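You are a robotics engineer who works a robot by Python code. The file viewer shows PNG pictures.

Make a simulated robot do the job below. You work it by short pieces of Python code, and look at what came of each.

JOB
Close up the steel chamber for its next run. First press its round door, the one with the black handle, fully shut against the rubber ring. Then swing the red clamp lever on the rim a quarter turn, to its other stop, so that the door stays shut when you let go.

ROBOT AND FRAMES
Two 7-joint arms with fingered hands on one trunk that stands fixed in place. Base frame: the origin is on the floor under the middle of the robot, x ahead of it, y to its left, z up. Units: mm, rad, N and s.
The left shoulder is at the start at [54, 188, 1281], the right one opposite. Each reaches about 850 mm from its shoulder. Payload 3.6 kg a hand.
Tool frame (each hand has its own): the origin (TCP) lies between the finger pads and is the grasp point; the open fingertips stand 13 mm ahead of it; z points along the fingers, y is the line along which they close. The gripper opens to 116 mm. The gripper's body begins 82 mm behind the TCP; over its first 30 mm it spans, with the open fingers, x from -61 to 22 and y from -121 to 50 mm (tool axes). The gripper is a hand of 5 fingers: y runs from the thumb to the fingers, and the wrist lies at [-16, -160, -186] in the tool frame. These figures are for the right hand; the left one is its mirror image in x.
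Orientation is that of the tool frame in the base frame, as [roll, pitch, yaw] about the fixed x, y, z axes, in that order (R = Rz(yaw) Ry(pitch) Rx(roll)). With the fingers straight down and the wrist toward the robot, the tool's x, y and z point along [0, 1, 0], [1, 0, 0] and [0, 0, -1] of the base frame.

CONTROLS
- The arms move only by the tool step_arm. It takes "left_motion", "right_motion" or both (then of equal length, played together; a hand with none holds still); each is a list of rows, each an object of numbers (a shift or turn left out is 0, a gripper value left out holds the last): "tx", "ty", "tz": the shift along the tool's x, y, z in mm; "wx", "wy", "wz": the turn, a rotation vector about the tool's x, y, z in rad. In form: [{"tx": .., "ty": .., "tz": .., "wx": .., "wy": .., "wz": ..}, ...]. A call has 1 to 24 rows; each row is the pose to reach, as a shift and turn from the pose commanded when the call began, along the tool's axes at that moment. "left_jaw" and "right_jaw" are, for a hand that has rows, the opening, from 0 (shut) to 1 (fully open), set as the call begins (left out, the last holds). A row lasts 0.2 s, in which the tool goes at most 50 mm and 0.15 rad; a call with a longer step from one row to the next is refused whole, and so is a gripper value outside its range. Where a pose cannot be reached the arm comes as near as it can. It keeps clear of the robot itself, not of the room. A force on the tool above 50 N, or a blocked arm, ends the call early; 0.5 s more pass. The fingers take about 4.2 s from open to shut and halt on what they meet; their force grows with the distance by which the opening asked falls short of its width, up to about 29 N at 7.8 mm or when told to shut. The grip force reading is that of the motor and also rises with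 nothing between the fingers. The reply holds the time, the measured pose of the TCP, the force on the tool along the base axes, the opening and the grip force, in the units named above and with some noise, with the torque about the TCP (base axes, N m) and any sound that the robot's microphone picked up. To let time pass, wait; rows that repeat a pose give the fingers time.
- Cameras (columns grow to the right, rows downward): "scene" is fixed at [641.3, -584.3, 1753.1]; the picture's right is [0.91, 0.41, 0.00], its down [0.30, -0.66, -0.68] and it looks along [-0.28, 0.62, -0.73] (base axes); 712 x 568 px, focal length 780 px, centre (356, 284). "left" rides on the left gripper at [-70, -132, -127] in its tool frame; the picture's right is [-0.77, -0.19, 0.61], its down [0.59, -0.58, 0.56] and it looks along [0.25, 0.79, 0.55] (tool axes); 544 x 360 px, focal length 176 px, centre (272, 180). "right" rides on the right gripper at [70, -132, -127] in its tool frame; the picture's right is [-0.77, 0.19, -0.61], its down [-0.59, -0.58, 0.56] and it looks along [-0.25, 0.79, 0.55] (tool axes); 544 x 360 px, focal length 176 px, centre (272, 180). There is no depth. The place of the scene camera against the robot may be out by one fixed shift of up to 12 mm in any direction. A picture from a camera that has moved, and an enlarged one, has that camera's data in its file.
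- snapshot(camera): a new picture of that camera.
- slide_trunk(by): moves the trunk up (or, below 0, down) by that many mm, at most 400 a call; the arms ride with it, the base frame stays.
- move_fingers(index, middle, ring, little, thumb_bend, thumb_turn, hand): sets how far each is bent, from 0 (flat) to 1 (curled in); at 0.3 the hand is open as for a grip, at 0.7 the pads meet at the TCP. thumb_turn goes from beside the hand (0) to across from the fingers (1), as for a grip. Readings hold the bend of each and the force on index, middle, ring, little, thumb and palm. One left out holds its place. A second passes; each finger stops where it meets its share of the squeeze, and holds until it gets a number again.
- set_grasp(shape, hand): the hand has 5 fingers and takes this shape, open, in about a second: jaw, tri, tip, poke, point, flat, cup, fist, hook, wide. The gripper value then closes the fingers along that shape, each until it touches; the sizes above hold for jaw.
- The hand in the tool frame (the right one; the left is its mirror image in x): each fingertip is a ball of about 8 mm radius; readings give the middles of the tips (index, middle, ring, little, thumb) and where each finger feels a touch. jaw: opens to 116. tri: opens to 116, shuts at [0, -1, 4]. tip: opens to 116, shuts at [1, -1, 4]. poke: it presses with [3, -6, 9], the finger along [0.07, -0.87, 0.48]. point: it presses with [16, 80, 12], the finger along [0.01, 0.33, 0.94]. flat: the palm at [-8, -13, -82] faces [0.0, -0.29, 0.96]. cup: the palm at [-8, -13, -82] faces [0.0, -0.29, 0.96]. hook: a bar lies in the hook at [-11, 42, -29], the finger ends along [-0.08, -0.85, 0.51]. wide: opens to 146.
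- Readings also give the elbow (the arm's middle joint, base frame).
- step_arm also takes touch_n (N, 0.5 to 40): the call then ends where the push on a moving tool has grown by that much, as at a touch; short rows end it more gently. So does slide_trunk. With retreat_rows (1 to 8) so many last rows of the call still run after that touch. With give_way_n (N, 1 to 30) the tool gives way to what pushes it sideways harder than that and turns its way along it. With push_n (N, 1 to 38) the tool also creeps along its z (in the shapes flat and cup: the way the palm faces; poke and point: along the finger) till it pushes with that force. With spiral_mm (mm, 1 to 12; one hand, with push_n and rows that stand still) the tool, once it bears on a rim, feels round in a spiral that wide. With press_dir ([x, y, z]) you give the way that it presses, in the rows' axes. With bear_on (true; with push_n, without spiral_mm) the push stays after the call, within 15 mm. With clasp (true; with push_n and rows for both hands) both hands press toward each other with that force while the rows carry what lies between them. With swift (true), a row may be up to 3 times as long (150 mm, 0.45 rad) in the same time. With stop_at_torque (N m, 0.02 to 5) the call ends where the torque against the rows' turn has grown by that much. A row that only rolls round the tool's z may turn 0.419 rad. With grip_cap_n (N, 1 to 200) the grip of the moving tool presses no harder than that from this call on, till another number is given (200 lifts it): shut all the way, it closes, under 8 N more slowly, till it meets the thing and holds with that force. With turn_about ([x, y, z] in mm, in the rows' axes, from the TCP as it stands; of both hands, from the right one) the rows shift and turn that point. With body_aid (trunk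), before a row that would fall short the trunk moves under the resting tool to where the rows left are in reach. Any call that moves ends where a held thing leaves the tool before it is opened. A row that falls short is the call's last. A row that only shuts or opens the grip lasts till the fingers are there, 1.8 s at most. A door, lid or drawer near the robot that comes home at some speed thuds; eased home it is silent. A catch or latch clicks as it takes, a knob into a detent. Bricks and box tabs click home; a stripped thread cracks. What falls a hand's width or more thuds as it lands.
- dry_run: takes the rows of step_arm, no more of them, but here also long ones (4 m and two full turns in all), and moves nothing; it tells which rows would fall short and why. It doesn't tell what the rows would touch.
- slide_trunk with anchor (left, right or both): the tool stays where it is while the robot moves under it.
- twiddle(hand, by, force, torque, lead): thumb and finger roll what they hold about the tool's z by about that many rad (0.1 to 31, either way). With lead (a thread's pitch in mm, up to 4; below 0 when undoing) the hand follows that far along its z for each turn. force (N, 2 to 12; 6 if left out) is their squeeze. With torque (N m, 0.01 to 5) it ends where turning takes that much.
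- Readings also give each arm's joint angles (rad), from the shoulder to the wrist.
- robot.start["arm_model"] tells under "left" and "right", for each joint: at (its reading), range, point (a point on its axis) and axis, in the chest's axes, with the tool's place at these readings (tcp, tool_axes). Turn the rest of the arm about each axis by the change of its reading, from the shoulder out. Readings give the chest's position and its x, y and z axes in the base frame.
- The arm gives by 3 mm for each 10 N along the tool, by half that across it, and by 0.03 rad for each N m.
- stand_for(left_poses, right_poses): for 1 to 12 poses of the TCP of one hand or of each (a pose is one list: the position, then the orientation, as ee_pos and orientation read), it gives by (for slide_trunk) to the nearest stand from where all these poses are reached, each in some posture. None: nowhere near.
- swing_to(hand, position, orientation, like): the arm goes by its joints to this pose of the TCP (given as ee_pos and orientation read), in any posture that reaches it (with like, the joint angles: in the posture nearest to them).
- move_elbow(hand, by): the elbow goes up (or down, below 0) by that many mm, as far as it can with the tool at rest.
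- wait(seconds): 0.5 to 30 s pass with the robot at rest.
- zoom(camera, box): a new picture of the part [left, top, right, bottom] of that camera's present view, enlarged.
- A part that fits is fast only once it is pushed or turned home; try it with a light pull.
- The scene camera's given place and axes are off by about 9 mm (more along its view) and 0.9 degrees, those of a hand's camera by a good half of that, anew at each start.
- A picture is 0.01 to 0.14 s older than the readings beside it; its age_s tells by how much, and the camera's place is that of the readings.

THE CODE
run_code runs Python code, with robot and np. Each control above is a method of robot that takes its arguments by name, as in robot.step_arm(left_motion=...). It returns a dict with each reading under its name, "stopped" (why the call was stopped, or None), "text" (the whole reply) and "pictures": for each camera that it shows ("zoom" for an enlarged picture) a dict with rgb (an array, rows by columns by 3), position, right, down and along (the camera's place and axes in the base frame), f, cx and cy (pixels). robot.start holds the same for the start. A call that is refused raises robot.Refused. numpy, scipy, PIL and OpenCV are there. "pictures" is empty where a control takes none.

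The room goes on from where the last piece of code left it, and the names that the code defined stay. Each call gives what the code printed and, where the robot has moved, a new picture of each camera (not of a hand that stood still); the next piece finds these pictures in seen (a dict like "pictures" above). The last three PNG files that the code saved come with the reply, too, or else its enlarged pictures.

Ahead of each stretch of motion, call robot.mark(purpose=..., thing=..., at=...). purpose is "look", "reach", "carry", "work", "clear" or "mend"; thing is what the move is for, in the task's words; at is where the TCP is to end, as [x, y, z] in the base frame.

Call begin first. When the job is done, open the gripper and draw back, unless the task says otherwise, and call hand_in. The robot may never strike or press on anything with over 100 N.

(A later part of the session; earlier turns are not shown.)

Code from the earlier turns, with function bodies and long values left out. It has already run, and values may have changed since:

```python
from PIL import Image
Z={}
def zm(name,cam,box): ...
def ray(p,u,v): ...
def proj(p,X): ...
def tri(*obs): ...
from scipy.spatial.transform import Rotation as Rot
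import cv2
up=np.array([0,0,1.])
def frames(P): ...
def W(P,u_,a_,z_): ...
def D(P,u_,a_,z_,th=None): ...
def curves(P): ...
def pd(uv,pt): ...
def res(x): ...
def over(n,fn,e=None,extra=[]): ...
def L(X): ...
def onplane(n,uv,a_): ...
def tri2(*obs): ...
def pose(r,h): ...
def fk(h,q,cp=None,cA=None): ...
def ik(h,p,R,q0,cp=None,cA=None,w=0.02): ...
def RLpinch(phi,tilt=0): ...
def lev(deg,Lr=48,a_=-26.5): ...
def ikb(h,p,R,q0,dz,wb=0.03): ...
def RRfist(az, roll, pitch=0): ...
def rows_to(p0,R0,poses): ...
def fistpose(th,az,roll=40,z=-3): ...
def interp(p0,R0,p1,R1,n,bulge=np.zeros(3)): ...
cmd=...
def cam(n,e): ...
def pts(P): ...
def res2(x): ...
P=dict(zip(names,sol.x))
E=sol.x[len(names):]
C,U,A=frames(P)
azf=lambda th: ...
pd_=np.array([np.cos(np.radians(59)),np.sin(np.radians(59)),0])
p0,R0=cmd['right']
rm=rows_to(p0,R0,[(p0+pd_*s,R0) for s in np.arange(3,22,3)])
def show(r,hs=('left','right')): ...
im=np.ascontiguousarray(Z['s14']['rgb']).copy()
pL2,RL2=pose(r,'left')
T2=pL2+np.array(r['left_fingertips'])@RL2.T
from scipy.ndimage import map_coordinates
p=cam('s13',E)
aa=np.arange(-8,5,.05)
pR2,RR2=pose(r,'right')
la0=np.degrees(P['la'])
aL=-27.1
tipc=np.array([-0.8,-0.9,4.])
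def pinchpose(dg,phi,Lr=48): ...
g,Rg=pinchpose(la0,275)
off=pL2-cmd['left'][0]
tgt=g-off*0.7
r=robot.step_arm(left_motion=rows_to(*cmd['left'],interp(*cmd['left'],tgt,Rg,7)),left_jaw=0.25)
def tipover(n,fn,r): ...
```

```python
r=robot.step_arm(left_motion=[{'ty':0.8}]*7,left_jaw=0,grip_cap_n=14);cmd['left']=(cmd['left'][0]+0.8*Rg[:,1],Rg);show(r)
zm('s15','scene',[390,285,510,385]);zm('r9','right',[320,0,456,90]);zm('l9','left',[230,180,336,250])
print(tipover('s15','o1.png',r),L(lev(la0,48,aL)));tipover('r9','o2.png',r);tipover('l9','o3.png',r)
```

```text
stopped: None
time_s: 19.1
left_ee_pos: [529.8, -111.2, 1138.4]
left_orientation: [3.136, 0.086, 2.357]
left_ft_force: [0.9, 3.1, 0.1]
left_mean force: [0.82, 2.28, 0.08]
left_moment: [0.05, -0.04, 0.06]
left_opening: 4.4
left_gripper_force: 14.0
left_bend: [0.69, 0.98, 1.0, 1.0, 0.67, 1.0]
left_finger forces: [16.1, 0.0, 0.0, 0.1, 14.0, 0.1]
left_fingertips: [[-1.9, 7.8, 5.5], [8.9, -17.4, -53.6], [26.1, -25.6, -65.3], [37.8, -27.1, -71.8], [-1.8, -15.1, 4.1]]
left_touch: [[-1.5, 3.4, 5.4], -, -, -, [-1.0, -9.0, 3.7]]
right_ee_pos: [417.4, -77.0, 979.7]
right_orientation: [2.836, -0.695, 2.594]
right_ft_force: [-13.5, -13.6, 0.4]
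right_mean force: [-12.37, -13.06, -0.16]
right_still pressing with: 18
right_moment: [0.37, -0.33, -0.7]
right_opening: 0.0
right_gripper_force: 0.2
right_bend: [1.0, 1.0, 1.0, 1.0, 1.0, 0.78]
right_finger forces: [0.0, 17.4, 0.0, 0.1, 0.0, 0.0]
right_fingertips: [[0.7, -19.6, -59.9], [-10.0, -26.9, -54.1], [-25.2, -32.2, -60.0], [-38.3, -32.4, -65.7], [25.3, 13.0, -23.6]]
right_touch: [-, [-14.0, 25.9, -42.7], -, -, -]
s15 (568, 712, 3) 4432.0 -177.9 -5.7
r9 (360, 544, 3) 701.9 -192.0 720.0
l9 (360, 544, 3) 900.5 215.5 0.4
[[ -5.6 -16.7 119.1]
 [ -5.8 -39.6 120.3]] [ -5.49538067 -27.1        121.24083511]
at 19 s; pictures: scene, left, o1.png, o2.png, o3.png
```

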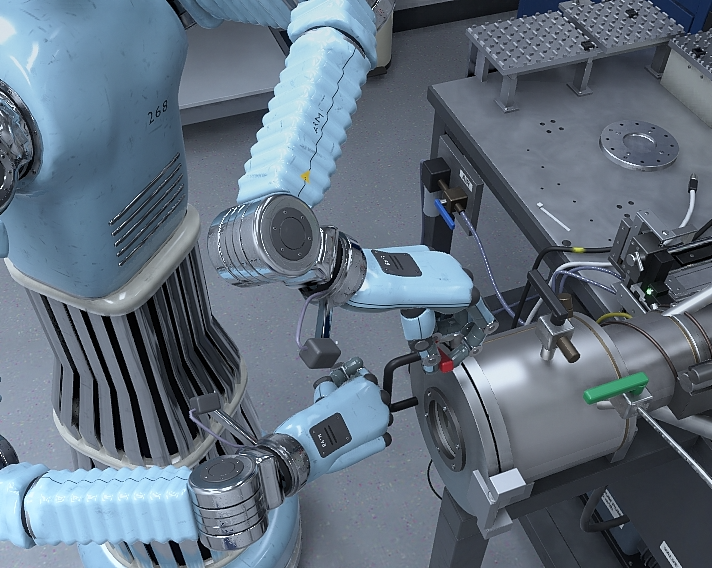

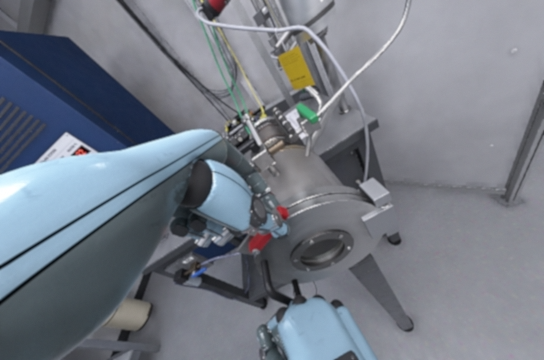

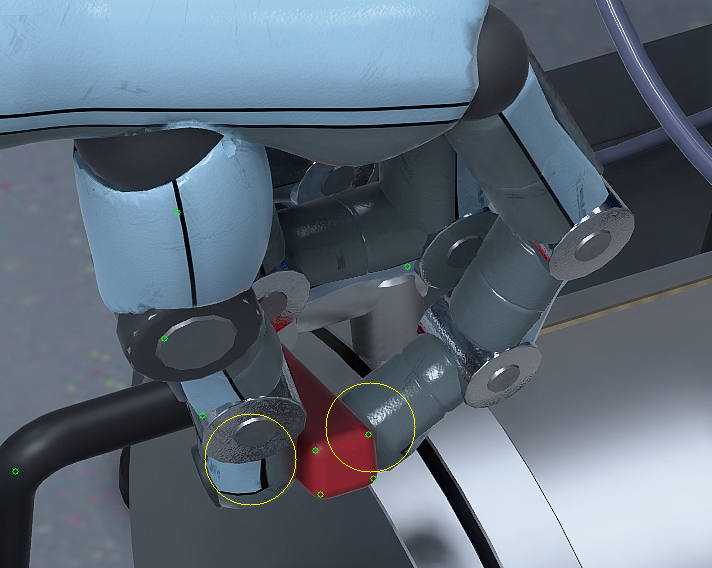

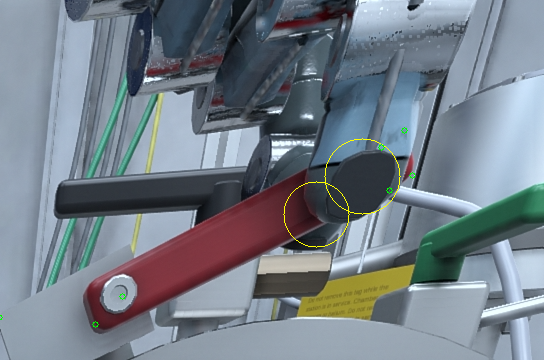

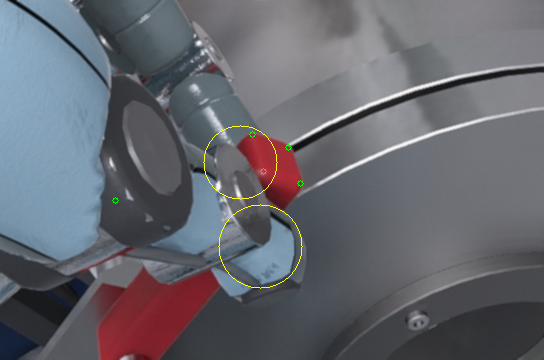

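```python
tc=np.array([-1.5,-3,4.6]);p0,R0=cmd['left'];q0=p0+R0@tc;Ra,a0=47.6,np.radians(24)
def swing(d):
    a=a0+np.radians(d);R=RLpinch(275+d/6)
    return q0+Ra*((np.cos(a)-np.cos(a0))*U+(np.sin(a)-np.sin(a0))*up)-R@tc,R
ds=np.linspace(0,94,18)[1:];lm=rows_to(p0,R0,[swing(d) for d in ds])
d=robot.dry_run(left_motion=lm)['text'];print(d)
if d.startswith('every'):
    robot.mark(purpose='work',thing='red clamp lever: swing it a quarter turn to its other stop',at=swing(90)[0].round(0).tolist())
    r=robot.step_arm(left_motion=lm,touch_n=10);show(r)
    zm('s16','scene',[350,250,510,385]);zm('r10','right',[270,0,421,100]);zm('l10','left',[210,180,361,280])
    print(tipover('s16','o1.png',r));tipover('r10','o2.png',r);tipover('l10','o3.png',r)
```

```text
every row is in reach
left fingertips at the last pose, as now bent (base frame): [[491.0, -60.0, 1157.0], [451.0, -57.0, 1207.0], [431.0, -48.0, 1213.0], [421.0, -39.0, 1215.0], [474.0, -75.0, 1158.0]]
stopped: stopped in row 11 (left hand): the force on the tool changed by as much as was asked; the commanded pose now lies on the row's line, as far along as the tool got
time_s: 21.8
left_ee_pos: [507.7, -90.6, 1164.7]
left_orientation: [3.136, 0.245, 2.354]
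left_ft_force: [1.7, 2.7, -3.1]
left_moment: [0.0, -0.02, 0.01]
left_opening: 4.4
left_gripper_force: 13.6
left_bend: [0.69, 1.0, 1.0, 1.0, 0.66, 1.0]
left_finger forces: [15.6, 0.0, 0.0, 0.0, 12.9, 0.0]
left_fingertips: [[-1.9, 7.8, 5.5], [9.1, -19.2, -55.0], [25.6, -25.7, -64.8], [37.8, -27.1, -71.8], [-1.8, -15.1, 4.1]]
left_touch: [[-2.0, 3.6, 4.7], -, -, -, [-0.8, -8.8, 3.3]]
right_ee_pos: [417.7, -76.4, 979.8]
right_orientation: [2.833, -0.694, 2.598]
right_ft_force: [-13.9, -13.8, 0.8]
right_still pressing with: 18
right_moment: [0.36, -0.41, -0.72]
right_opening: 0.0
right_gripper_force: 0.1
right_bend: [1.0, 1.0, 1.0, 1.0, 1.0, 0.78]
right_finger forces: [0.1, 18.9, 0.0, 0.1, 0.0, 0.1]
right_fingertips: [[1.5, -20.2, -59.8], [-10.0, -26.9, -54.1], [-25.2, -32.2, -60.0], [-38.3, -32.4, -65.7], [25.7, 12.6, -24.0]]
right_touch: [-, [-14.1, 26.5, -42.0], -, -, -]
stopped in row 11 (left hand): the force on the tool changed by as much as was asked; the commanded pose now lies on the row's line, as far along as the tool got
s16 (568, 712, 3) 3283.0 44.7 143.1
r10 (360, 544, 3) 631.7 7.4 648.0
l10 (360, 544, 3) 631.7 223.4 0.0
[[-35.  -17.8 145.8]
 [-35.4 -40.7 147. ]]
at 22 s; pictures: scene, left, o1.png, o2.png, o3.png
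```

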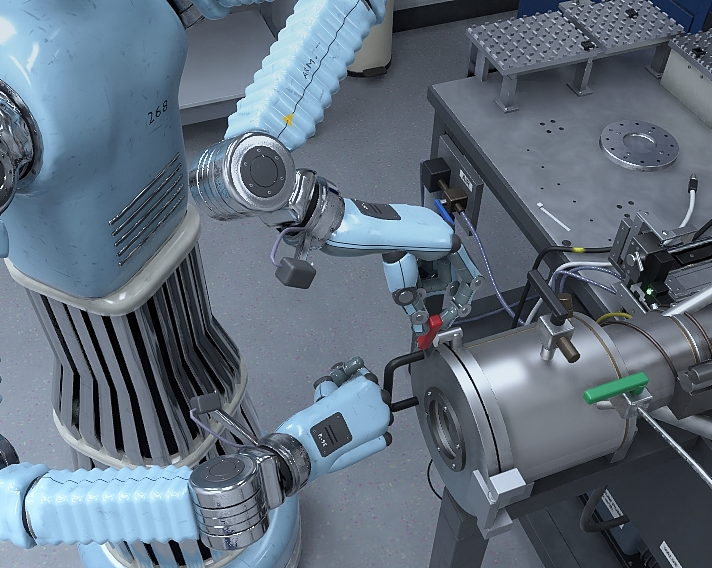

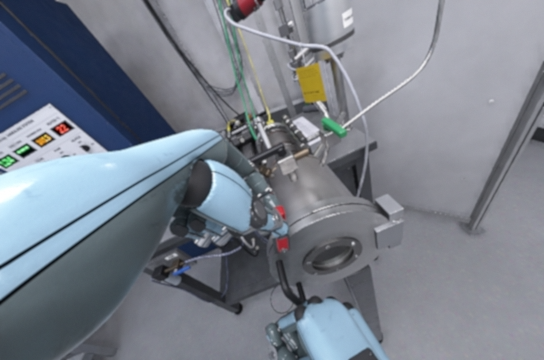

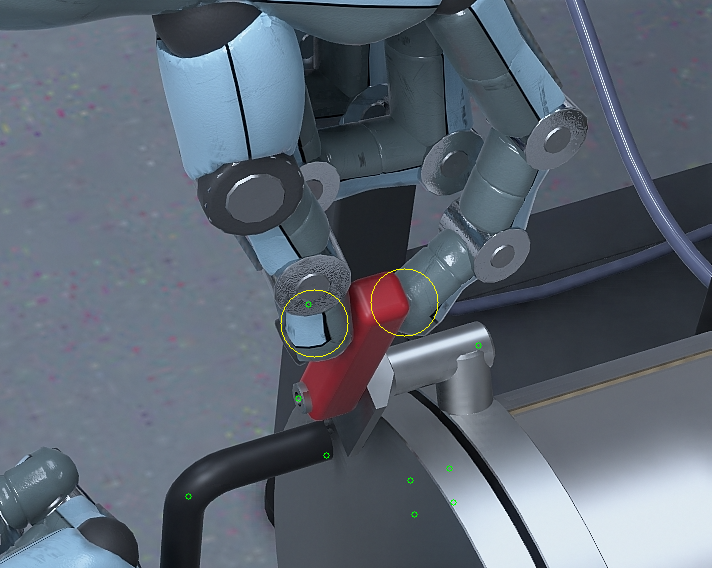

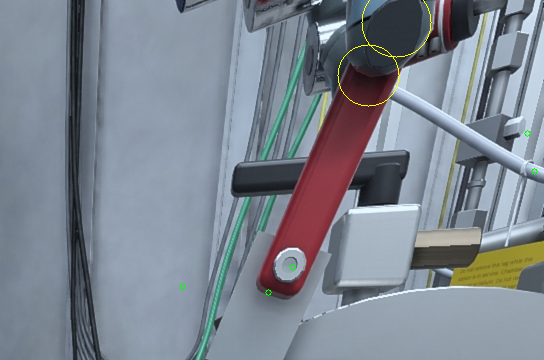

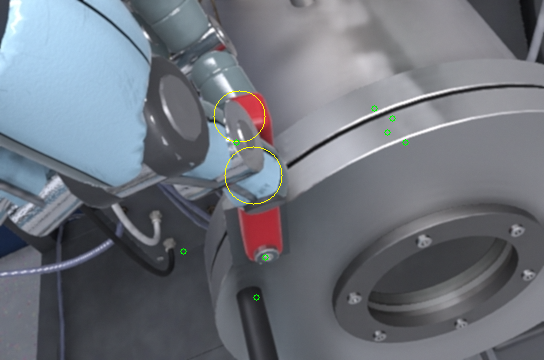

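```python
r3=r;print(r['left_joint angles'],r['left_elbow'])
zm('s17','scene',[405,310,475,370]);zm('s18','scene',[425,340,535,490]);zm('r11','right',[305,45,381,115]);zm('l11','left',[255,215,315,265])
def gap(n):
    g=Z[n]['rgb'].astype(float).mean(2);p=cam(n,E);aa=np.arange(-8,5,.05);o=[]
    for dg in (40,50,60,75,90,100,110):
        uv=proj(p,W(P,np.full_like(aa,P['R']*np.cos(np.radians(dg))),aa,np.full_like(aa,P['R']*np.sin(np.radians(dg)))))
        v=map_coordinates(g,[uv[:,1],uv[:,0]],order=1);m=aa[v<(v.min()+np.median(v[aa<-3.5]))/2];o.append(round(float(m.min()),2))
    return o
print(gap('s13'),gap('s18'))
Image.fromarray(Z['s17']['rgb']).save('o1.png');Image.fromarray(Z['r11']['rgb']).save('o2.png');Image.fromarray(Z['l11']['rgb']).save('o3.png')
```

```text
[2.091, 0.325, -1.602, 1.613, 1.337, -1.758, 2.538] [329.7, 118.0, 1423.8]
s17 (568, 712, 3) 7386.7 -439.2 -246.1
s18 (568, 712, 3) 2954.7 -113.5 -212.1
r11 (360, 544, 3) 902.4 -93.1 694.3
l11 (360, 544, 3) 1263.3 178.4 -252.0
[-2.5, -2.45, -2.4, -2.2, -2.5, -2.5, -2.45] [-2.4, -2.25, -2.15, -2.15, -2.1, -2.15, -2.1]
at 22 s; pictures: o1.png, o2.png, o3.png
```

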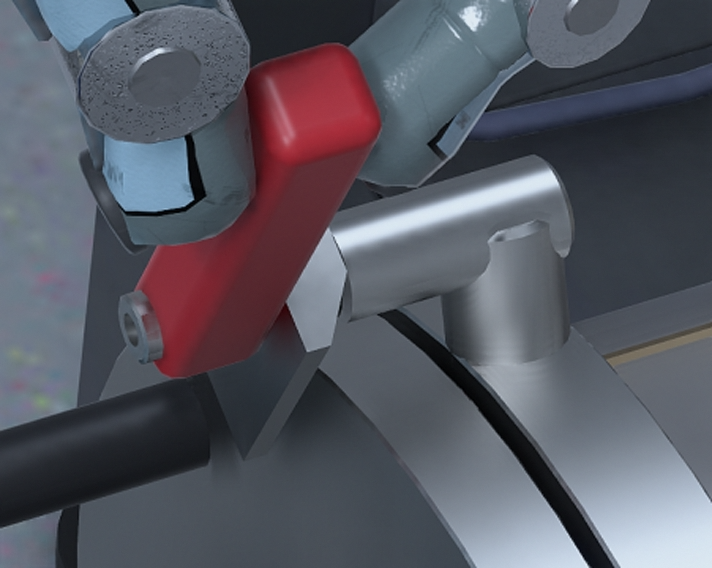

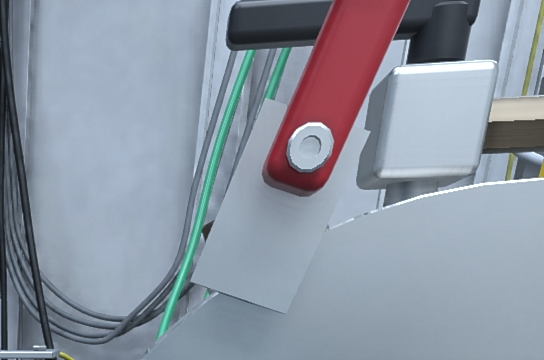

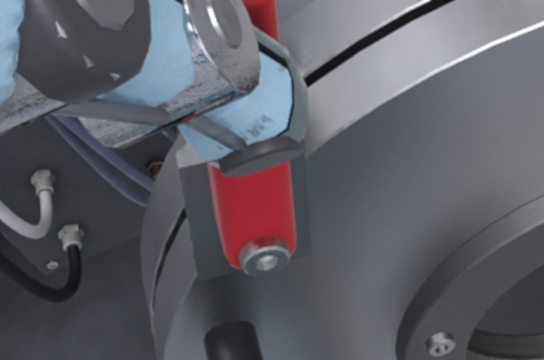

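```python
for uv in [(287,160),(262,72)]:
    X=onplane('s17',uv,P['lf']);print(X.round(1),np.degrees(np.arctan2(X[2]-P['pz'],X[0]-P['pu'])).round(1),np.hypot(X[2]-P['pz'],X[0]-P['pu']).round(1))
pd2=np.array([np.cos(np.radians(56)),np.sin(np.radians(56)),0])
robot.mark(purpose='work',thing='round door: press it fully shut against the rubber ring',at=[419,-75,980])
r=robot.step_arm(right_motion=[{'tx':0}]*5,push_n=29,press_dir=(cmd['right'][1].T@pd2).tolist(),bear_on=True);show(r)
zm('s18','scene',[425,340,535,490]);print(gap('s18'));zm('s17','scene',[405,310,475,370])
```

```text
[-25.7 -32.1 154.3] 66.3 58.1
[-33.  -32.1 160.1] 74.8 61.2
stopped: None
time_s: 23.3
left_ee_pos: [507.5, -90.9, 1164.7]
left_orientation: [3.132, 0.245, 2.354]
left_ft_force: [3.4, 5.0, -4.0]
left_mean force: [2.58, 4.09, -3.37]
left_moment: [-0.02, -0.02, 0.0]
left_opening: 4.5
left_gripper_force: 13.6
left_bend: [0.69, 1.0, 1.0, 1.0, 0.66, 1.0]
left_finger forces: [17.2, 0.1, 0.1, 0.0, 11.9, 0.0]
left_fingertips: [[-1.9, 9.4, 4.9], [9.1, -19.2, -55.0], [25.6, -25.7, -64.8], [37.8, -27.1, -71.8], [-1.8, -15.1, 4.1]]
left_touch: [[-1.2, 4.6, 4.1], -, -, -, [-0.8, -8.3, 4.1]]
right_ee_pos: [417.5, -75.7, 979.2]
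right_orientation: [2.824, -0.687, 2.59]
right_ft_force: [-19.8, -20.2, 2.5]
right_mean force: [-18.39, -17.81, 1.96]
right_still pressing with: 29
right_moment: [0.53, -0.66, -1.1]
right_opening: 0.0
right_gripper_force: 0.1
right_bend: [1.0, 1.0, 1.0, 1.0, 1.0, 0.78]
right_finger forces: [0.1, 28.3, 0.0, 0.0, 0.0, 0.1]
right_fingertips: [[1.5, -20.2, -59.8], [-10.4, -27.4, -54.5], [-25.2, -32.2, -60.0], [-38.3, -32.4, -65.7], [26.4, 12.5, -23.9]]
right_touch: [-, [-13.6, 25.3, -41.8], -, -, -]
s18 (568, 712, 3) 2954.7 -113.5 -212.1
[-2.4, -2.25, -2.15, -2.05, -2.05, -2.1, -2.05]
s17 (568, 712, 3) 7386.7 -439.2 -246.1
at 23 s; pictures: scene, s18.png, s17.png
```

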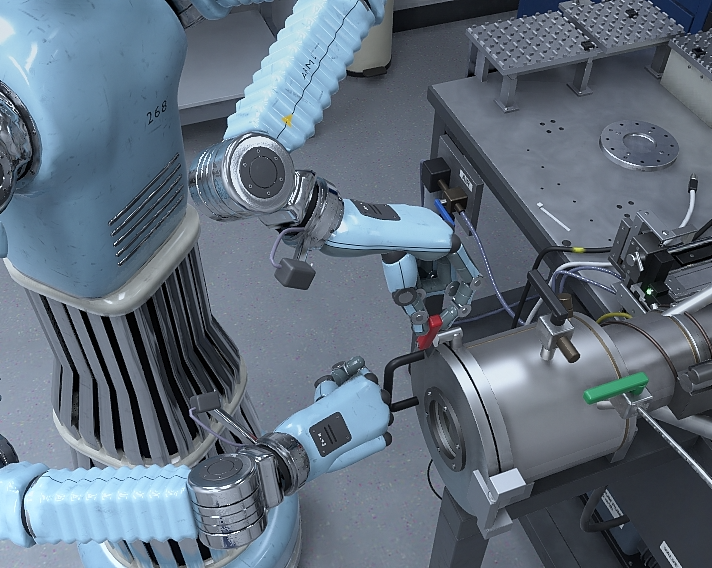

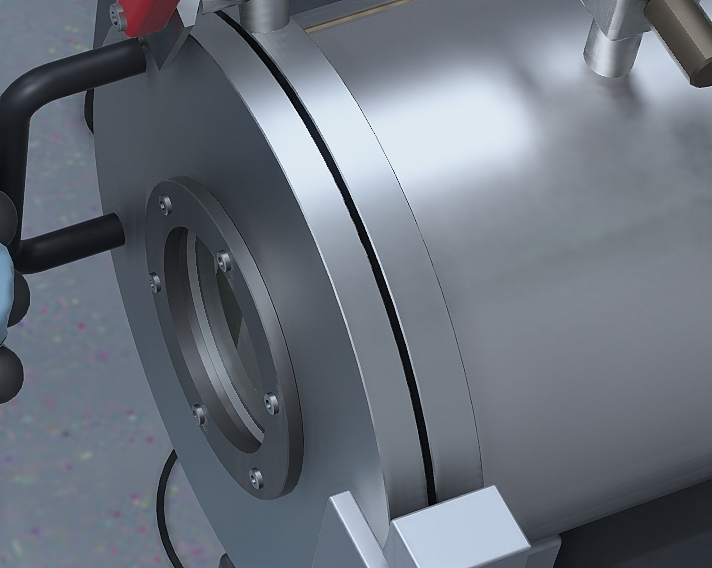

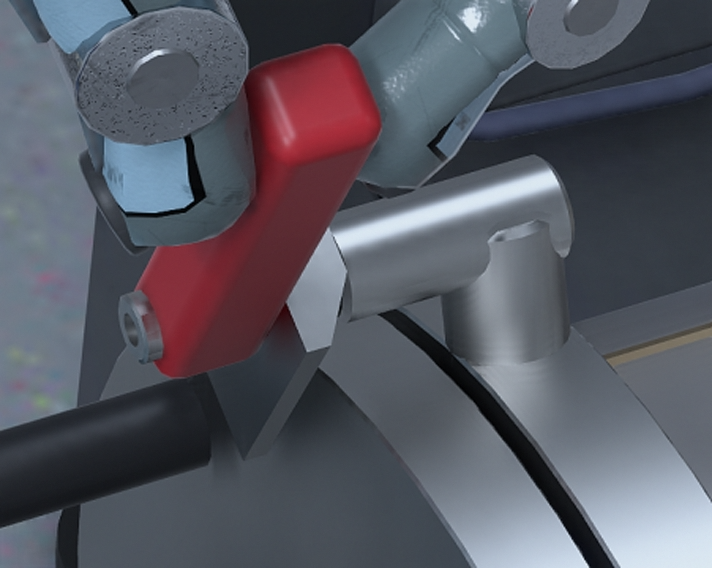

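```python
def swing2(d,d0,phi0,k):
    a=a0+np.radians(d);R=RLpinch(phi0+(d-d0)/6);Rr=47.4-1.0*k
    return W(P,P['pu'],aL+1.5*k,P['pz'])+Rr*(np.cos(a)*U+np.sin(a)*up)-R@tc,R
base=swing2(49,49,284,0);ds=[53,58,63,68,73,78,83,87,90,93,95,97]
lm=rows_to(*base,[swing2(d,49,284,min(1,(i+1)/2)) for i,d in enumerate(ds)])
robot.mark(purpose='work',thing='red clamp lever: swing it a quarter turn to its other stop',at=swing2(94,49,284,1)[0].round(0).tolist())
r=robot.step_arm(left_motion=lm,touch_n=13,grip_cap_n=21);show(r)
zm('s16','scene',[350,250,510,385]);zm('r10','right',[250,0,416,110]);zm('l10','left',[210,180,361,280])
print(tipover('s16','o1.png',r));tipover('r10','o2.png',r);tipover('l10','o3.png',r)
```

```text
stopped: None
time_s: 26.2
left_ee_pos: [484.2, -64.5, 1161.3]
left_orientation: [3.133, 0.389, 2.349]
left_ft_force: [5.0, -0.7, 0.6]
left_moment: [-0.04, -0.08, -0.03]
left_opening: 4.5
left_gripper_force: 20.9
left_bend: [0.7, 1.0, 1.0, 1.0, 0.66, 1.0]
left_finger forces: [23.7, 0.0, 0.1, 0.0, 20.7, 0.1]
left_fingertips: [[-1.1, 8.2, 4.9], [9.3, -19.9, -56.2], [25.6, -25.7, -64.8], [37.8, -27.1, -71.8], [-2.0, -15.7, 5.0]]
left_touch: [[-0.8, 3.8, 4.9], -, -, -, [-3.1, -9.8, 4.0]]
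right_ee_pos: [417.0, -76.0, 979.0]
right_orientation: [2.822, -0.691, 2.592]
right_ft_force: [-21.3, -20.7, 2.3]
right_still pressing with: 29
right_moment: [0.54, -0.64, -1.1]
right_opening: 0.0
right_gripper_force: 0.1
right_bend: [1.0, 1.0, 1.0, 1.0, 1.0, 0.78]
right_finger forces: [0.1, 29.0, 0.1, 0.1, 0.0, 0.1]
right_fingertips: [[1.2, -20.3, -60.7], [-10.5, -27.1, -52.4], [-25.2, -32.2, -60.0], [-38.3, -32.4, -65.7], [26.4, 12.5, -23.9]]
right_touch: [-, [-14.9, 25.9, -40.8], -, -, -]
s16 (568, 712, 3) 3283.0 44.7 143.1
r10 (360, 544, 3) 574.2 72.4 589.1
l10 (360, 544, 3) 631.7 223.4 0.0
[[-70.3 -15.6 143.2]
 [-69.5 -39.5 143.2]]
at 26 s; pictures: scene, left, o1.png, o2.png, o3.png
```

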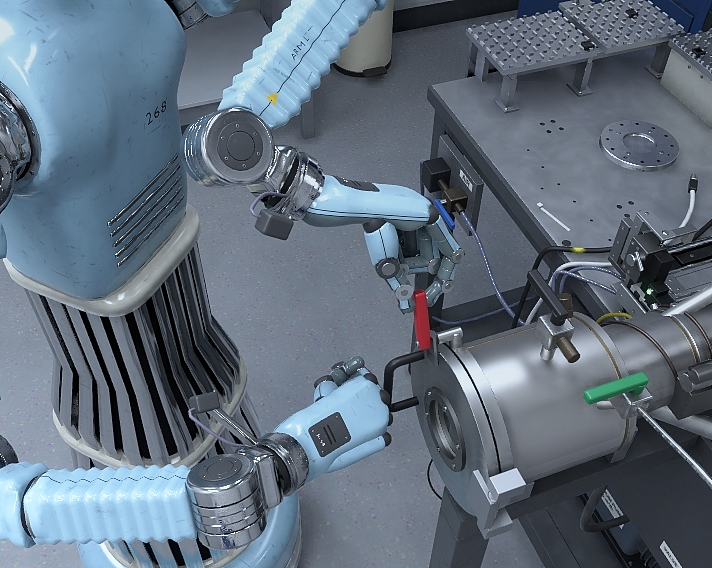

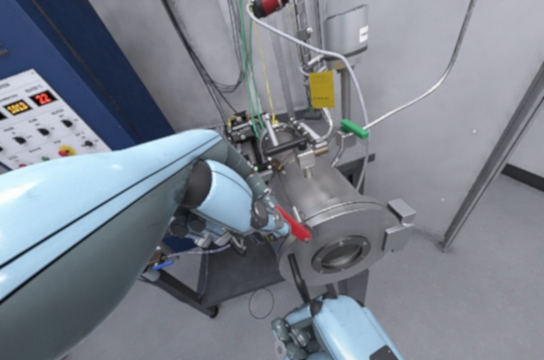

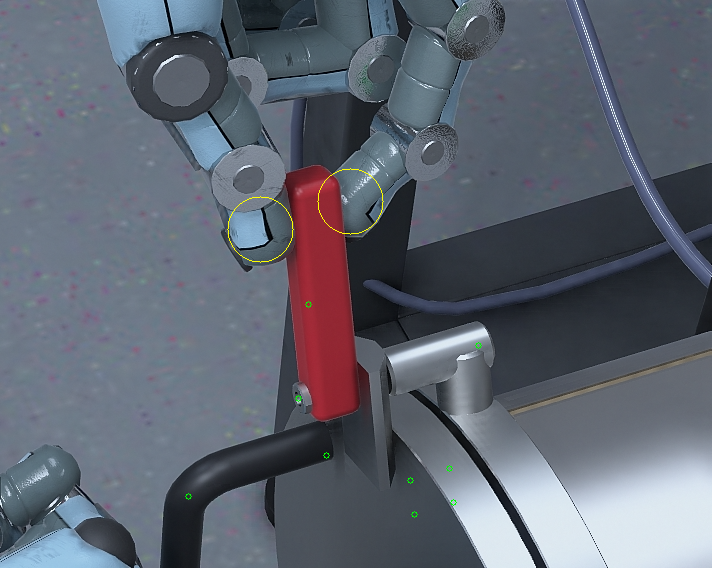

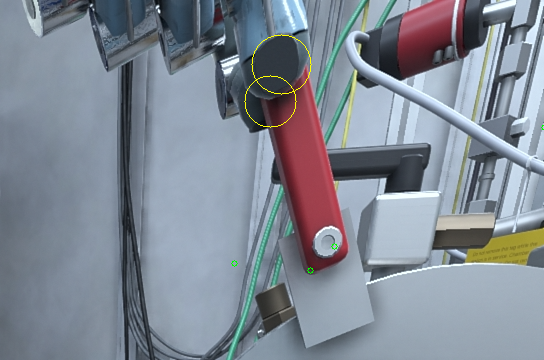

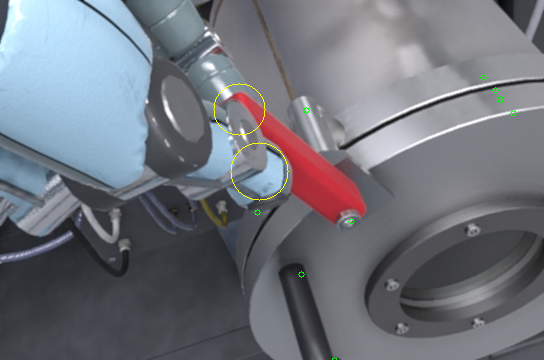

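```python
def redmask(im):
    im=im.astype(float);return (im[...,0]>1.6*im[...,1])&(im[...,0]>1.35*im[...,2])&(im[...,0]>60)
def levbox(dg,l0=-6,l1=60.3,w=5.7,a0_=-33.1,a1_=-21.1,rad=2.5):
    c,s=np.cos(np.radians(dg)),np.sin(np.radians(dg));o=[]
    dirs=np.random.RandomState(0).randn(80,3);dirs/=np.linalg.norm(dirs,axis=1)[:,None]
    for l in(l0+rad,l1-rad):
        for w_ in(-w+rad,w-rad):
            for a_ in(a0_+rad,a1_-rad):o.append(W(P,P['pu']+l*c-w_*s,a_,P['pz']+l*s+w_*c)+rad*dirs)
    return np.vstack(o)
def levang(n,rng,fn=None,extra=[]):
    m=redmask(Z[n]['rgb']);p=cam(n,E);best=[]
    for dg in rng:
        h=cv2.convexHull((proj(p,levbox(dg))*8).astype(np.int32));M=np.zeros(m.shape,np.uint8);cv2.fillConvexPoly(M,h,1,8,3);best.append(((m&(M>0)).sum()/(m|(M>0)).sum(),dg))
    b=max(best)
    if fn:
        im=np.ascontiguousarray(Z[n]['rgb']).copy()
        for dg,col in [(b[1],(255,255,0))]+[(e,(0,255,0)) for e in extra]:
            cv2.polylines(im,[cv2.convexHull((proj(p,levbox(dg))*8).astype(np.int32))],True,col,1,cv2.LINE_AA,3)
        Image.fromarray(im).save(fn)
    return b
zm('s19','scene',[370,280,490,380])
b0=levang('s2',np.arange(15,35,.25),'o1.png');print(b0)
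print(levang('s19',np.arange(95,125,.25),'o2.png',[b0[1]+90]), np.degrees(np.arctan2(P['pz'],P['pu'])))
```

```text
s19 (568, 712, 3) 4432.0 -64.3 22.7
(np.float64(0.9309775924648289), np.float64(24.75))
(np.float64(0.9002337402144474), np.float64(111.25)) 115.88809426870434
at 26 s; pictures: s19.png, o1.png, o2.png
```

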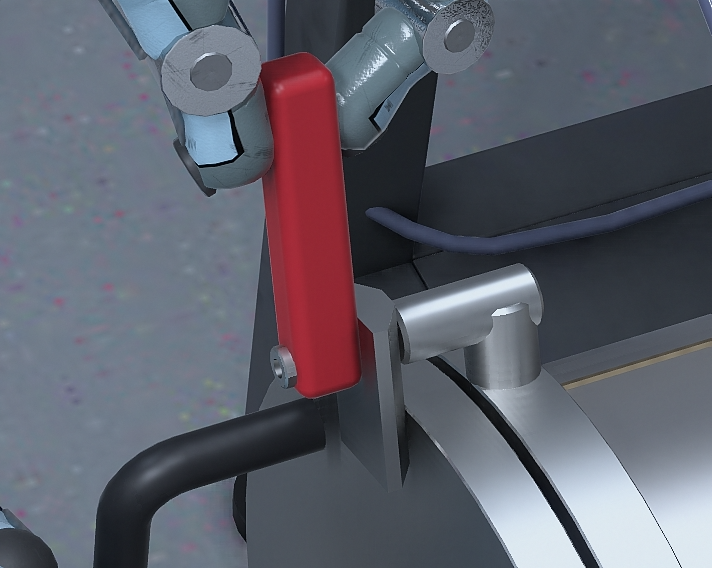

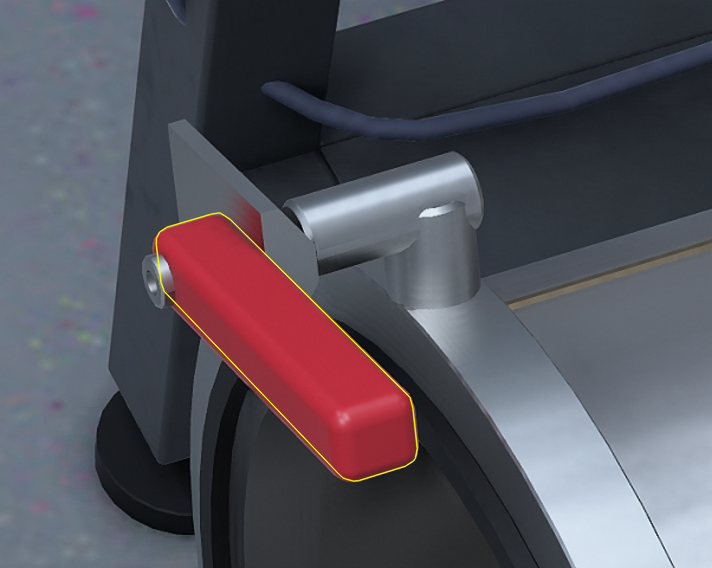

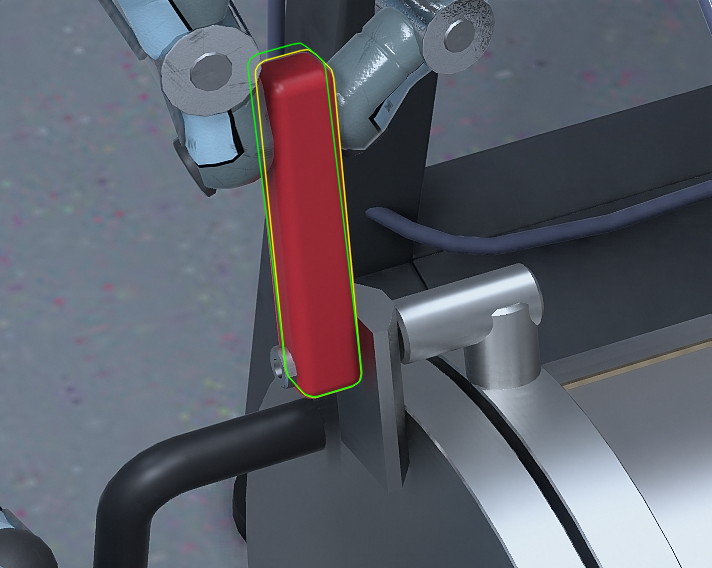

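```python
base=swing2(97,49,284,1)
lm=rows_to(*base,[swing2(d,49,284,1) for d in (99,101,103,104.5,106,107,107,107)])
r=robot.step_arm(left_motion=lm,touch_n=7);show(r)
zm('s19','scene',[370,280,490,380]);zm('r10','right',[250,0,416,110])
print(levang('s19',np.arange(95,125,.25),'o1.png',[b0[1]+90]));print(tipover('r10','o2.png',r))
```

```text
stopped: stopped in row 5 (left hand): the force on the tool changed by as much as was asked; the commanded pose now lies on the row's line, as far along as the tool got
time_s: 27.8
left_ee_pos: [481.5, -64.4, 1161.3]
left_orientation: [3.132, 0.412, 2.349]
left_ft_force: [4.8, -0.6, -1.1]
left_moment: [-0.02, -0.05, 0.0]
left_opening: 5.4
left_gripper_force: 21.0
left_bend: [0.7, 1.0, 1.0, 1.0, 0.66, 1.0]
left_finger forces: [23.9, 0.1, 0.0, 0.1, 20.7, 0.1]
left_fingertips: [[-1.1, 8.2, 4.9], [9.3, -19.9, -56.2], [25.6, -25.7, -64.8], [37.8, -27.1, -71.8], [-1.5, -14.6, 4.4]]
left_touch: [[-1.1, 3.2, 3.8], -, -, -, [-1.5, -9.5, 3.9]]
right_ee_pos: [417.2, -76.0, 979.0]
right_orientation: [2.822, -0.691, 2.59]
right_ft_force: [-22.9, -21.6, 0.5]
right_still pressing with: 29
right_moment: [0.59, -0.63, -1.15]
right_opening: 0.0
right_gripper_force: 0.1
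right_bend: [1.0, 1.0, 1.0, 1.0, 1.0, 0.78]
right_finger forces: [0.1, 30.3, 0.0, 0.1, 0.0, 0.0]
right_fingertips: [[1.2, -20.3, -60.7], [-11.0, -27.5, -53.0], [-25.2, -32.2, -60.0], [-38.3, -32.4, -65.7], [25.8, 13.0, -23.1]]
right_touch: [-, [-13.4, 25.5, -41.0], -, -, -]
stopped in row 5 (left hand): the force on the tool changed by as much as was asked; the commanded pose now lies on the row's line, as far along as the tool got
s19 (568, 712, 3) 4432.0 -64.3 22.7
r10 (360, 544, 3) 574.2 72.4 589.1
(np.float64(0.9017752776154295), np.float64(114.0))
[[-72.2 -17.5 143.2]
 [-72.1 -40.3 143.7]]
at 28 s; pictures: scene, r10.png, o1.png, o2.png
```

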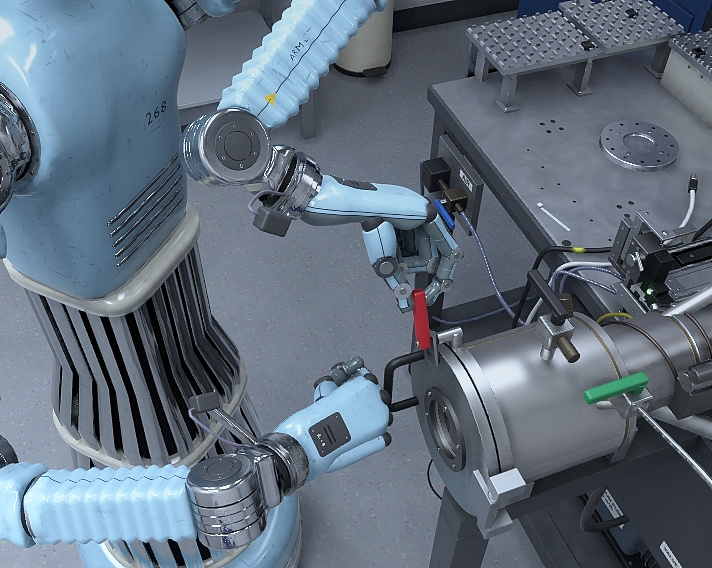

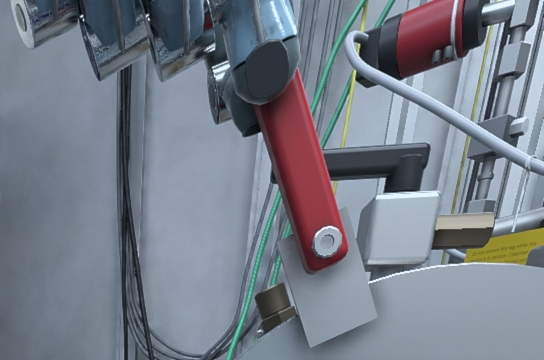

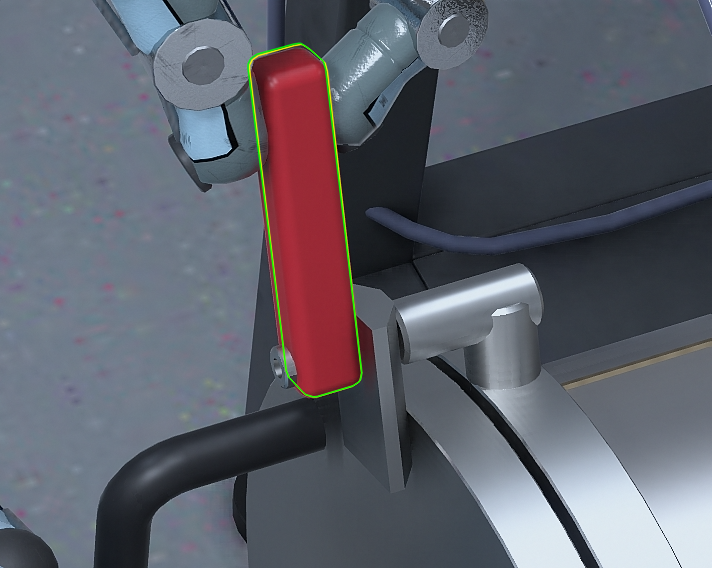

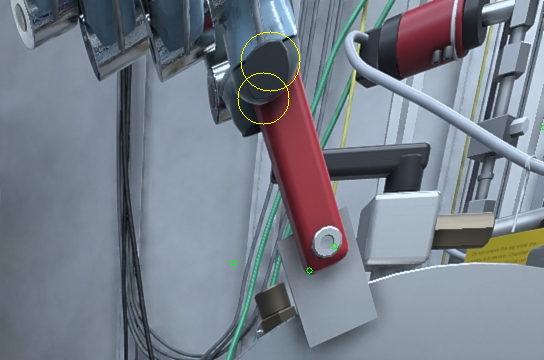

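```python
def edge(n,a,b):
    d=onplane(n,b,-21)-onplane(n,a,-21);return np.degrees(np.arctan2(d[2],d[0])).round(1)
e0=edge('r6',(96,243),(196,177));e1=(edge('r10',(377,317),(345,208))+edge('r10',(310,348),(278,240)))/2;print(e0,e1)
if e1-e0>87:
    pl,Rl=pose(r,'left');pr,Rr_=pose(r,'right')
    endL=pl+np.array([-10,70,130]);endR=pr-pd2*130
    robot.mark(purpose='clear',thing='red clamp lever',at=endL.round(0).tolist())
    r=robot.step_arm(left_motion=[{'tx':0}],left_jaw=0.4);show(r,('left',))
    if r['left_opening']>22:
        robot.mark(purpose='clear',thing='round door and red clamp lever',at=endR.round(0).tolist())
        Rl2=Rot.from_euler('z',-0.35).as_matrix()@Rl
        lm=rows_to(pl,Rl,interp(pl,Rl,endL,Rl2,12,[-5,-10,15]));rm=rows_to(pr,Rr_,interp(pr,Rr_,endR,Rr_,12))
        d=robot.dry_run(left_motion=lm,right_motion=rm)['text'];print(d)
        if d.startswith('every'):
            r=robot.step_arm(left_motion=lm,right_motion=rm,left_jaw=1);show(r)
    zm('s19','scene',[370,280,490,380]);zm('s18','scene',[425,340,535,490]);zm('s20','scene',[370,250,712,550])
    print(levang('s19',np.arange(95,125,.25)),gap('s18'))
```

```text
25.4 114.85
stopped: None
time_s: 31.4
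left_ee_pos: [484.5, -59.7, 1160.7]
left_orientation: [3.132, 0.408, 2.351]
left_ft_force: [-0.4, -0.7, -0.2]
left_mean force: [0.61, 0.05, -0.08]
left_moment: [0.0, 0.02, -0.01]
left_opening: 48.2
left_gripper_force: 0.0
left_bend: [0.54, 0.92, 0.95, 0.96, 0.53, 1.0]
left_finger forces: [0.1, 0.0, 0.0, 0.0, 0.0, 0.0]
left_fingertips: [[0.2, 30.3, 4.5], [10.6, -20.4, -42.2], [26.0, -27.3, -50.8], [37.0, -28.3, -60.0], [-1.1, -32.7, 5.1]]
every row is in reach
left fingertips at the last pose, as now bent (base frame): [[502.0, 21.0, 1285.0], [444.0, 24.0, 1324.0], [430.0, 38.0, 1325.0], [424.0, 50.0, 1329.0], [445.0, -7.0, 1285.0]]
right fingertips at the last pose, as now bent (base frame): [[364.0, -226.0, 1024.0], [363.0, -231.0, 1009.0], [372.0, -245.0, 1003.0], [383.0, -253.0, 1000.0], [354.0, -171.0, 1019.0]]
stopped: None
time_s: 35.1
left_ee_pos: [473.9, 10.4, 1288.4]
left_orientation: [3.141, 0.406, 2.007]
left_ft_force: [0.5, -0.4, 0.6]
left_moment: [0.0, 0.03, 0.03]
left_opening: 116.0
left_gripper_force: 0.0
left_bend: [0.3, 0.92, 0.95, 0.96, 0.3, 0.98]
left_finger forces: [0.0, 0.0, 0.0, 0.0, 0.1, 0.0]
left_fingertips: [[0.3, 64.2, 5.8], [8.4, -20.1, -41.6], [26.0, -27.3, -50.8], [37.0, -28.3, -60.0], [-0.3, -66.0, 4.3]]
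right_ee_pos: [353.2, -178.9, 980.8]
right_orientation: [2.847, -0.699, 2.606]
right_ft_force: [-0.2, 0.7, 2.0]
right_moment: [0.03, 0.0, 0.0]
right_opening: 108.2
right_gripper_force: 0.1
right_bend: [1.0, 1.0, 1.0, 1.0, 1.0, 0.78]
right_finger forces: [0.0, 0.0, 0.0, 0.1, 0.0, 0.0]
right_fingertips: [[1.9, -20.1, -60.5], [-11.5, -27.1, -52.8], [-25.2, -32.2, -60.0], [-38.3, -32.4, -65.7], [26.0, 13.2, -24.1]]
s19 (568, 712, 3) 4432.0 -64.3 22.7
s18 (568, 712, 3) 2954.7 -113.5 -212.1
s20 (568, 712, 3) 1477.3 38.0 64.4
(np.float64(0.9232181425485961), np.float64(114.25)) [-2.4, -2.25, -2.15, -2.05, -2.1, -2.15, -2.05]
at 35 s; pictures: scene, right, left, s19.png, s18.png, s20.png
```

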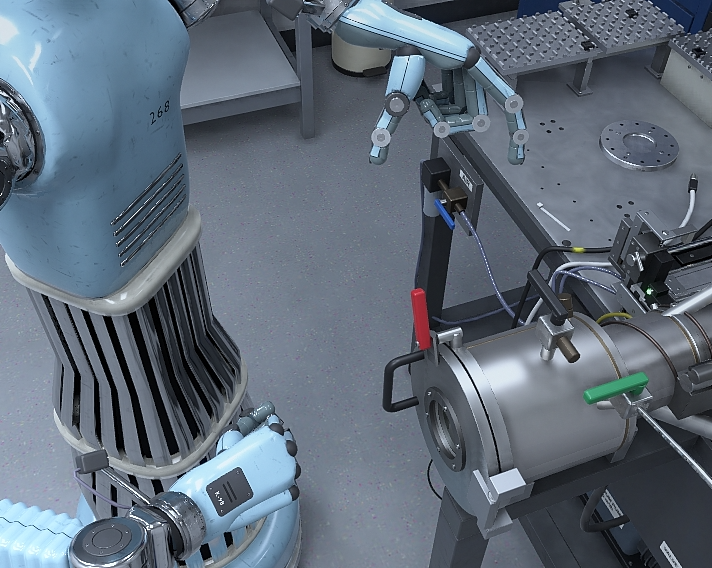

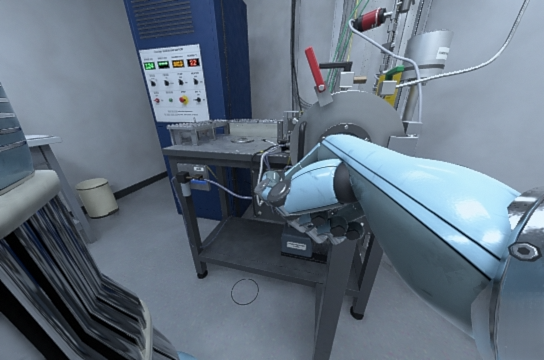

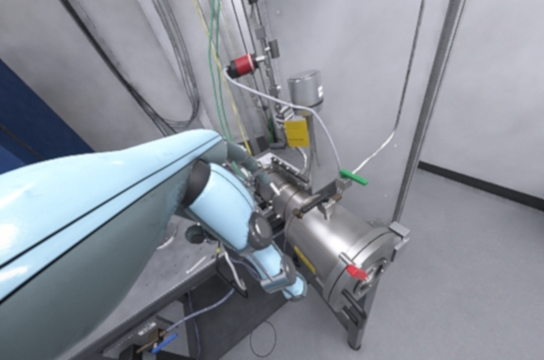

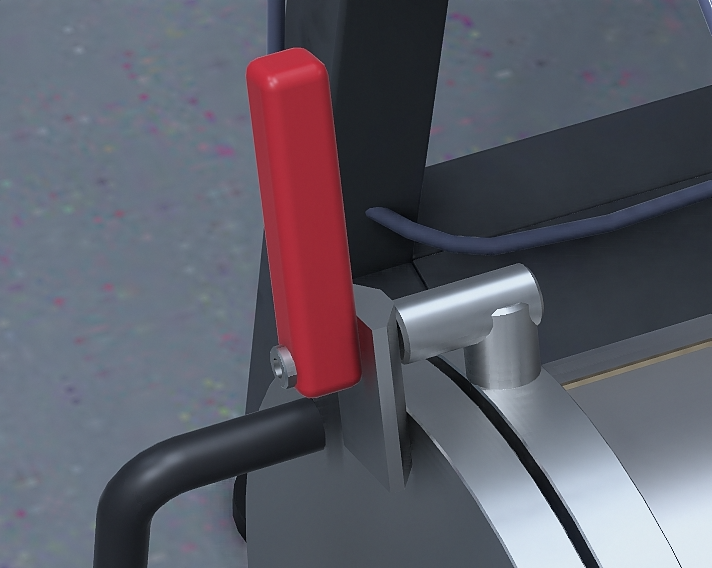

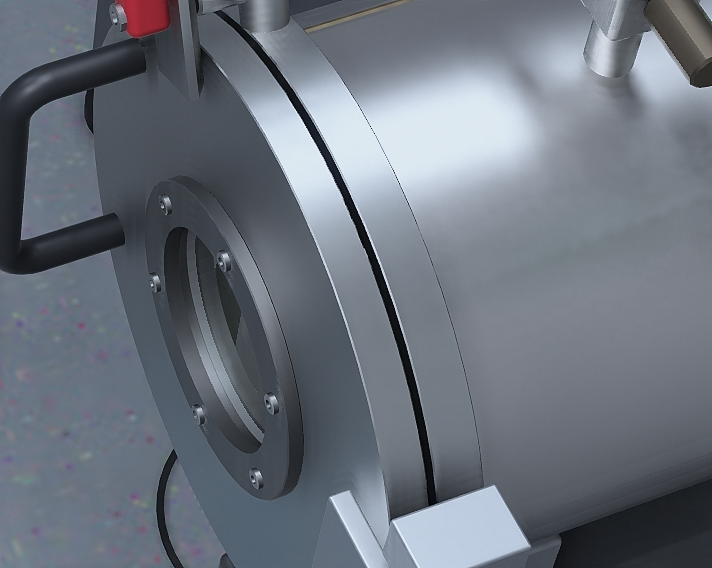

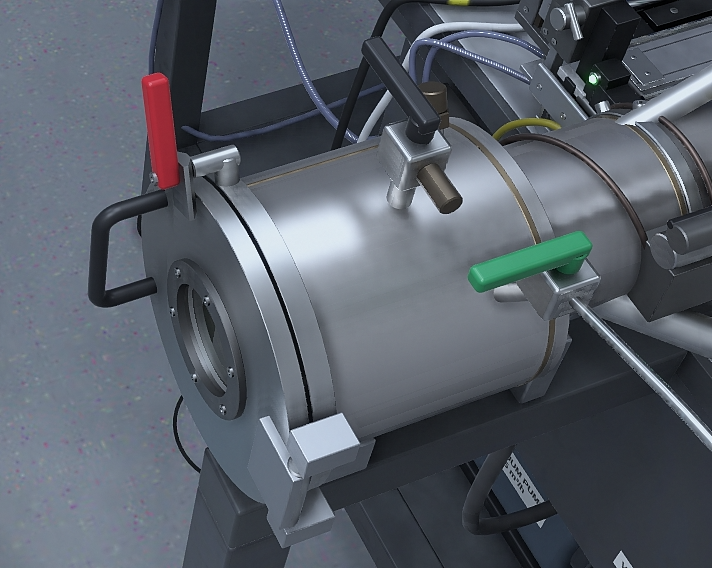

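```python
robot.mark(purpose='clear',thing='round door',at=[353,-179,981])
r=robot.set_grasp(shape='jaw',hand='right');show(r,('right',))
zm('s19','scene',[370,280,490,380]);zm('s18','scene',[425,340,535,490])
print(levang('s19',np.arange(95,125,.25))[1]-b0[1],gap('s18'))
```

```text
stopped: None
time_s: 36.0
right_ee_pos: [353.2, -178.8, 980.7]
right_orientation: [2.847, -0.699, 2.607]
right_ft_force: [-0.4, -0.1, 0.6]
right_moment: [0.02, -0.03, -0.01]
right_opening: 99.0
right_gripper_force: 0.0
right_bend: [0.33, 0.38, 0.36, 0.4, 0.37, 0.94]
right_finger forces: [0.0, 0.0, 0.0, 0.0, 0.0, 0.0]
right_fingertips: [[7.6, 61.8, 2.2], [-9.5, 54.1, 7.0], [-28.1, 57.8, 2.8], [-45.0, 54.1, -9.8], [5.6, -63.9, 5.0]]
s19 (568, 712, 3) 4432.0 -64.3 22.7
s18 (568, 712, 3) 2954.7 -113.5 -212.1
89.5 [-2.4, -2.25, -2.15, -2.05, -2.1, -2.15, -2.05]
at 37 s; pictures: scene, right, s19.png, s18.png
```

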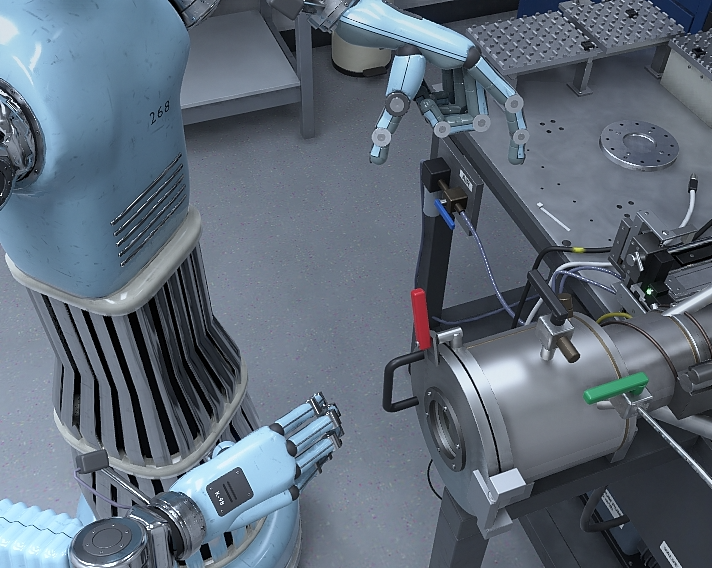

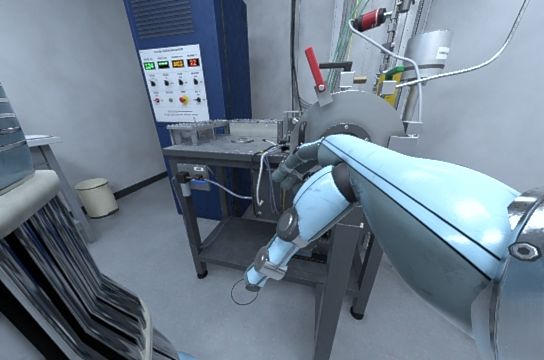

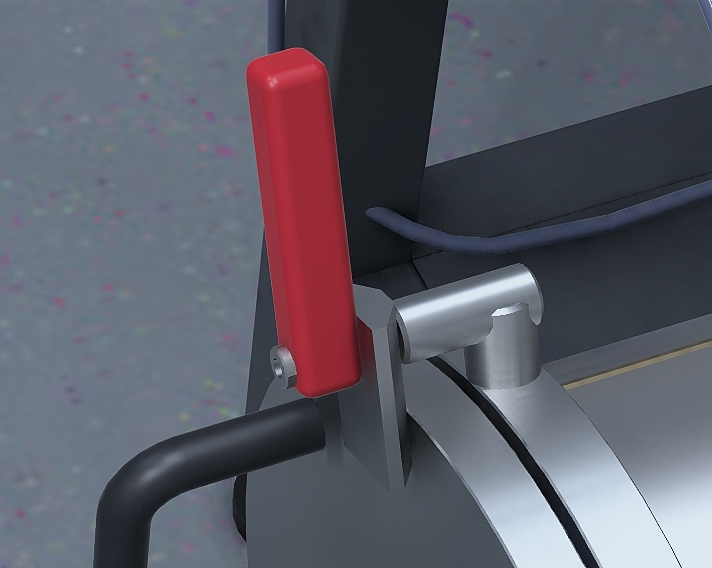

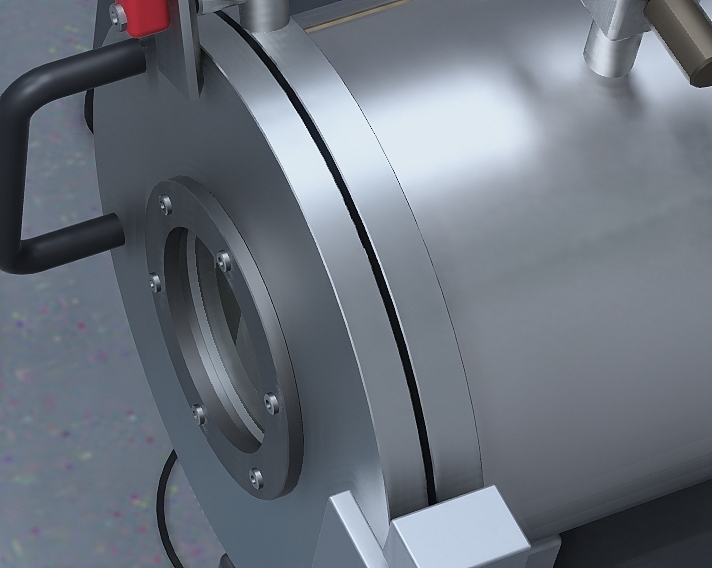

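Request:
hand_in()

```text
Handed in.
```

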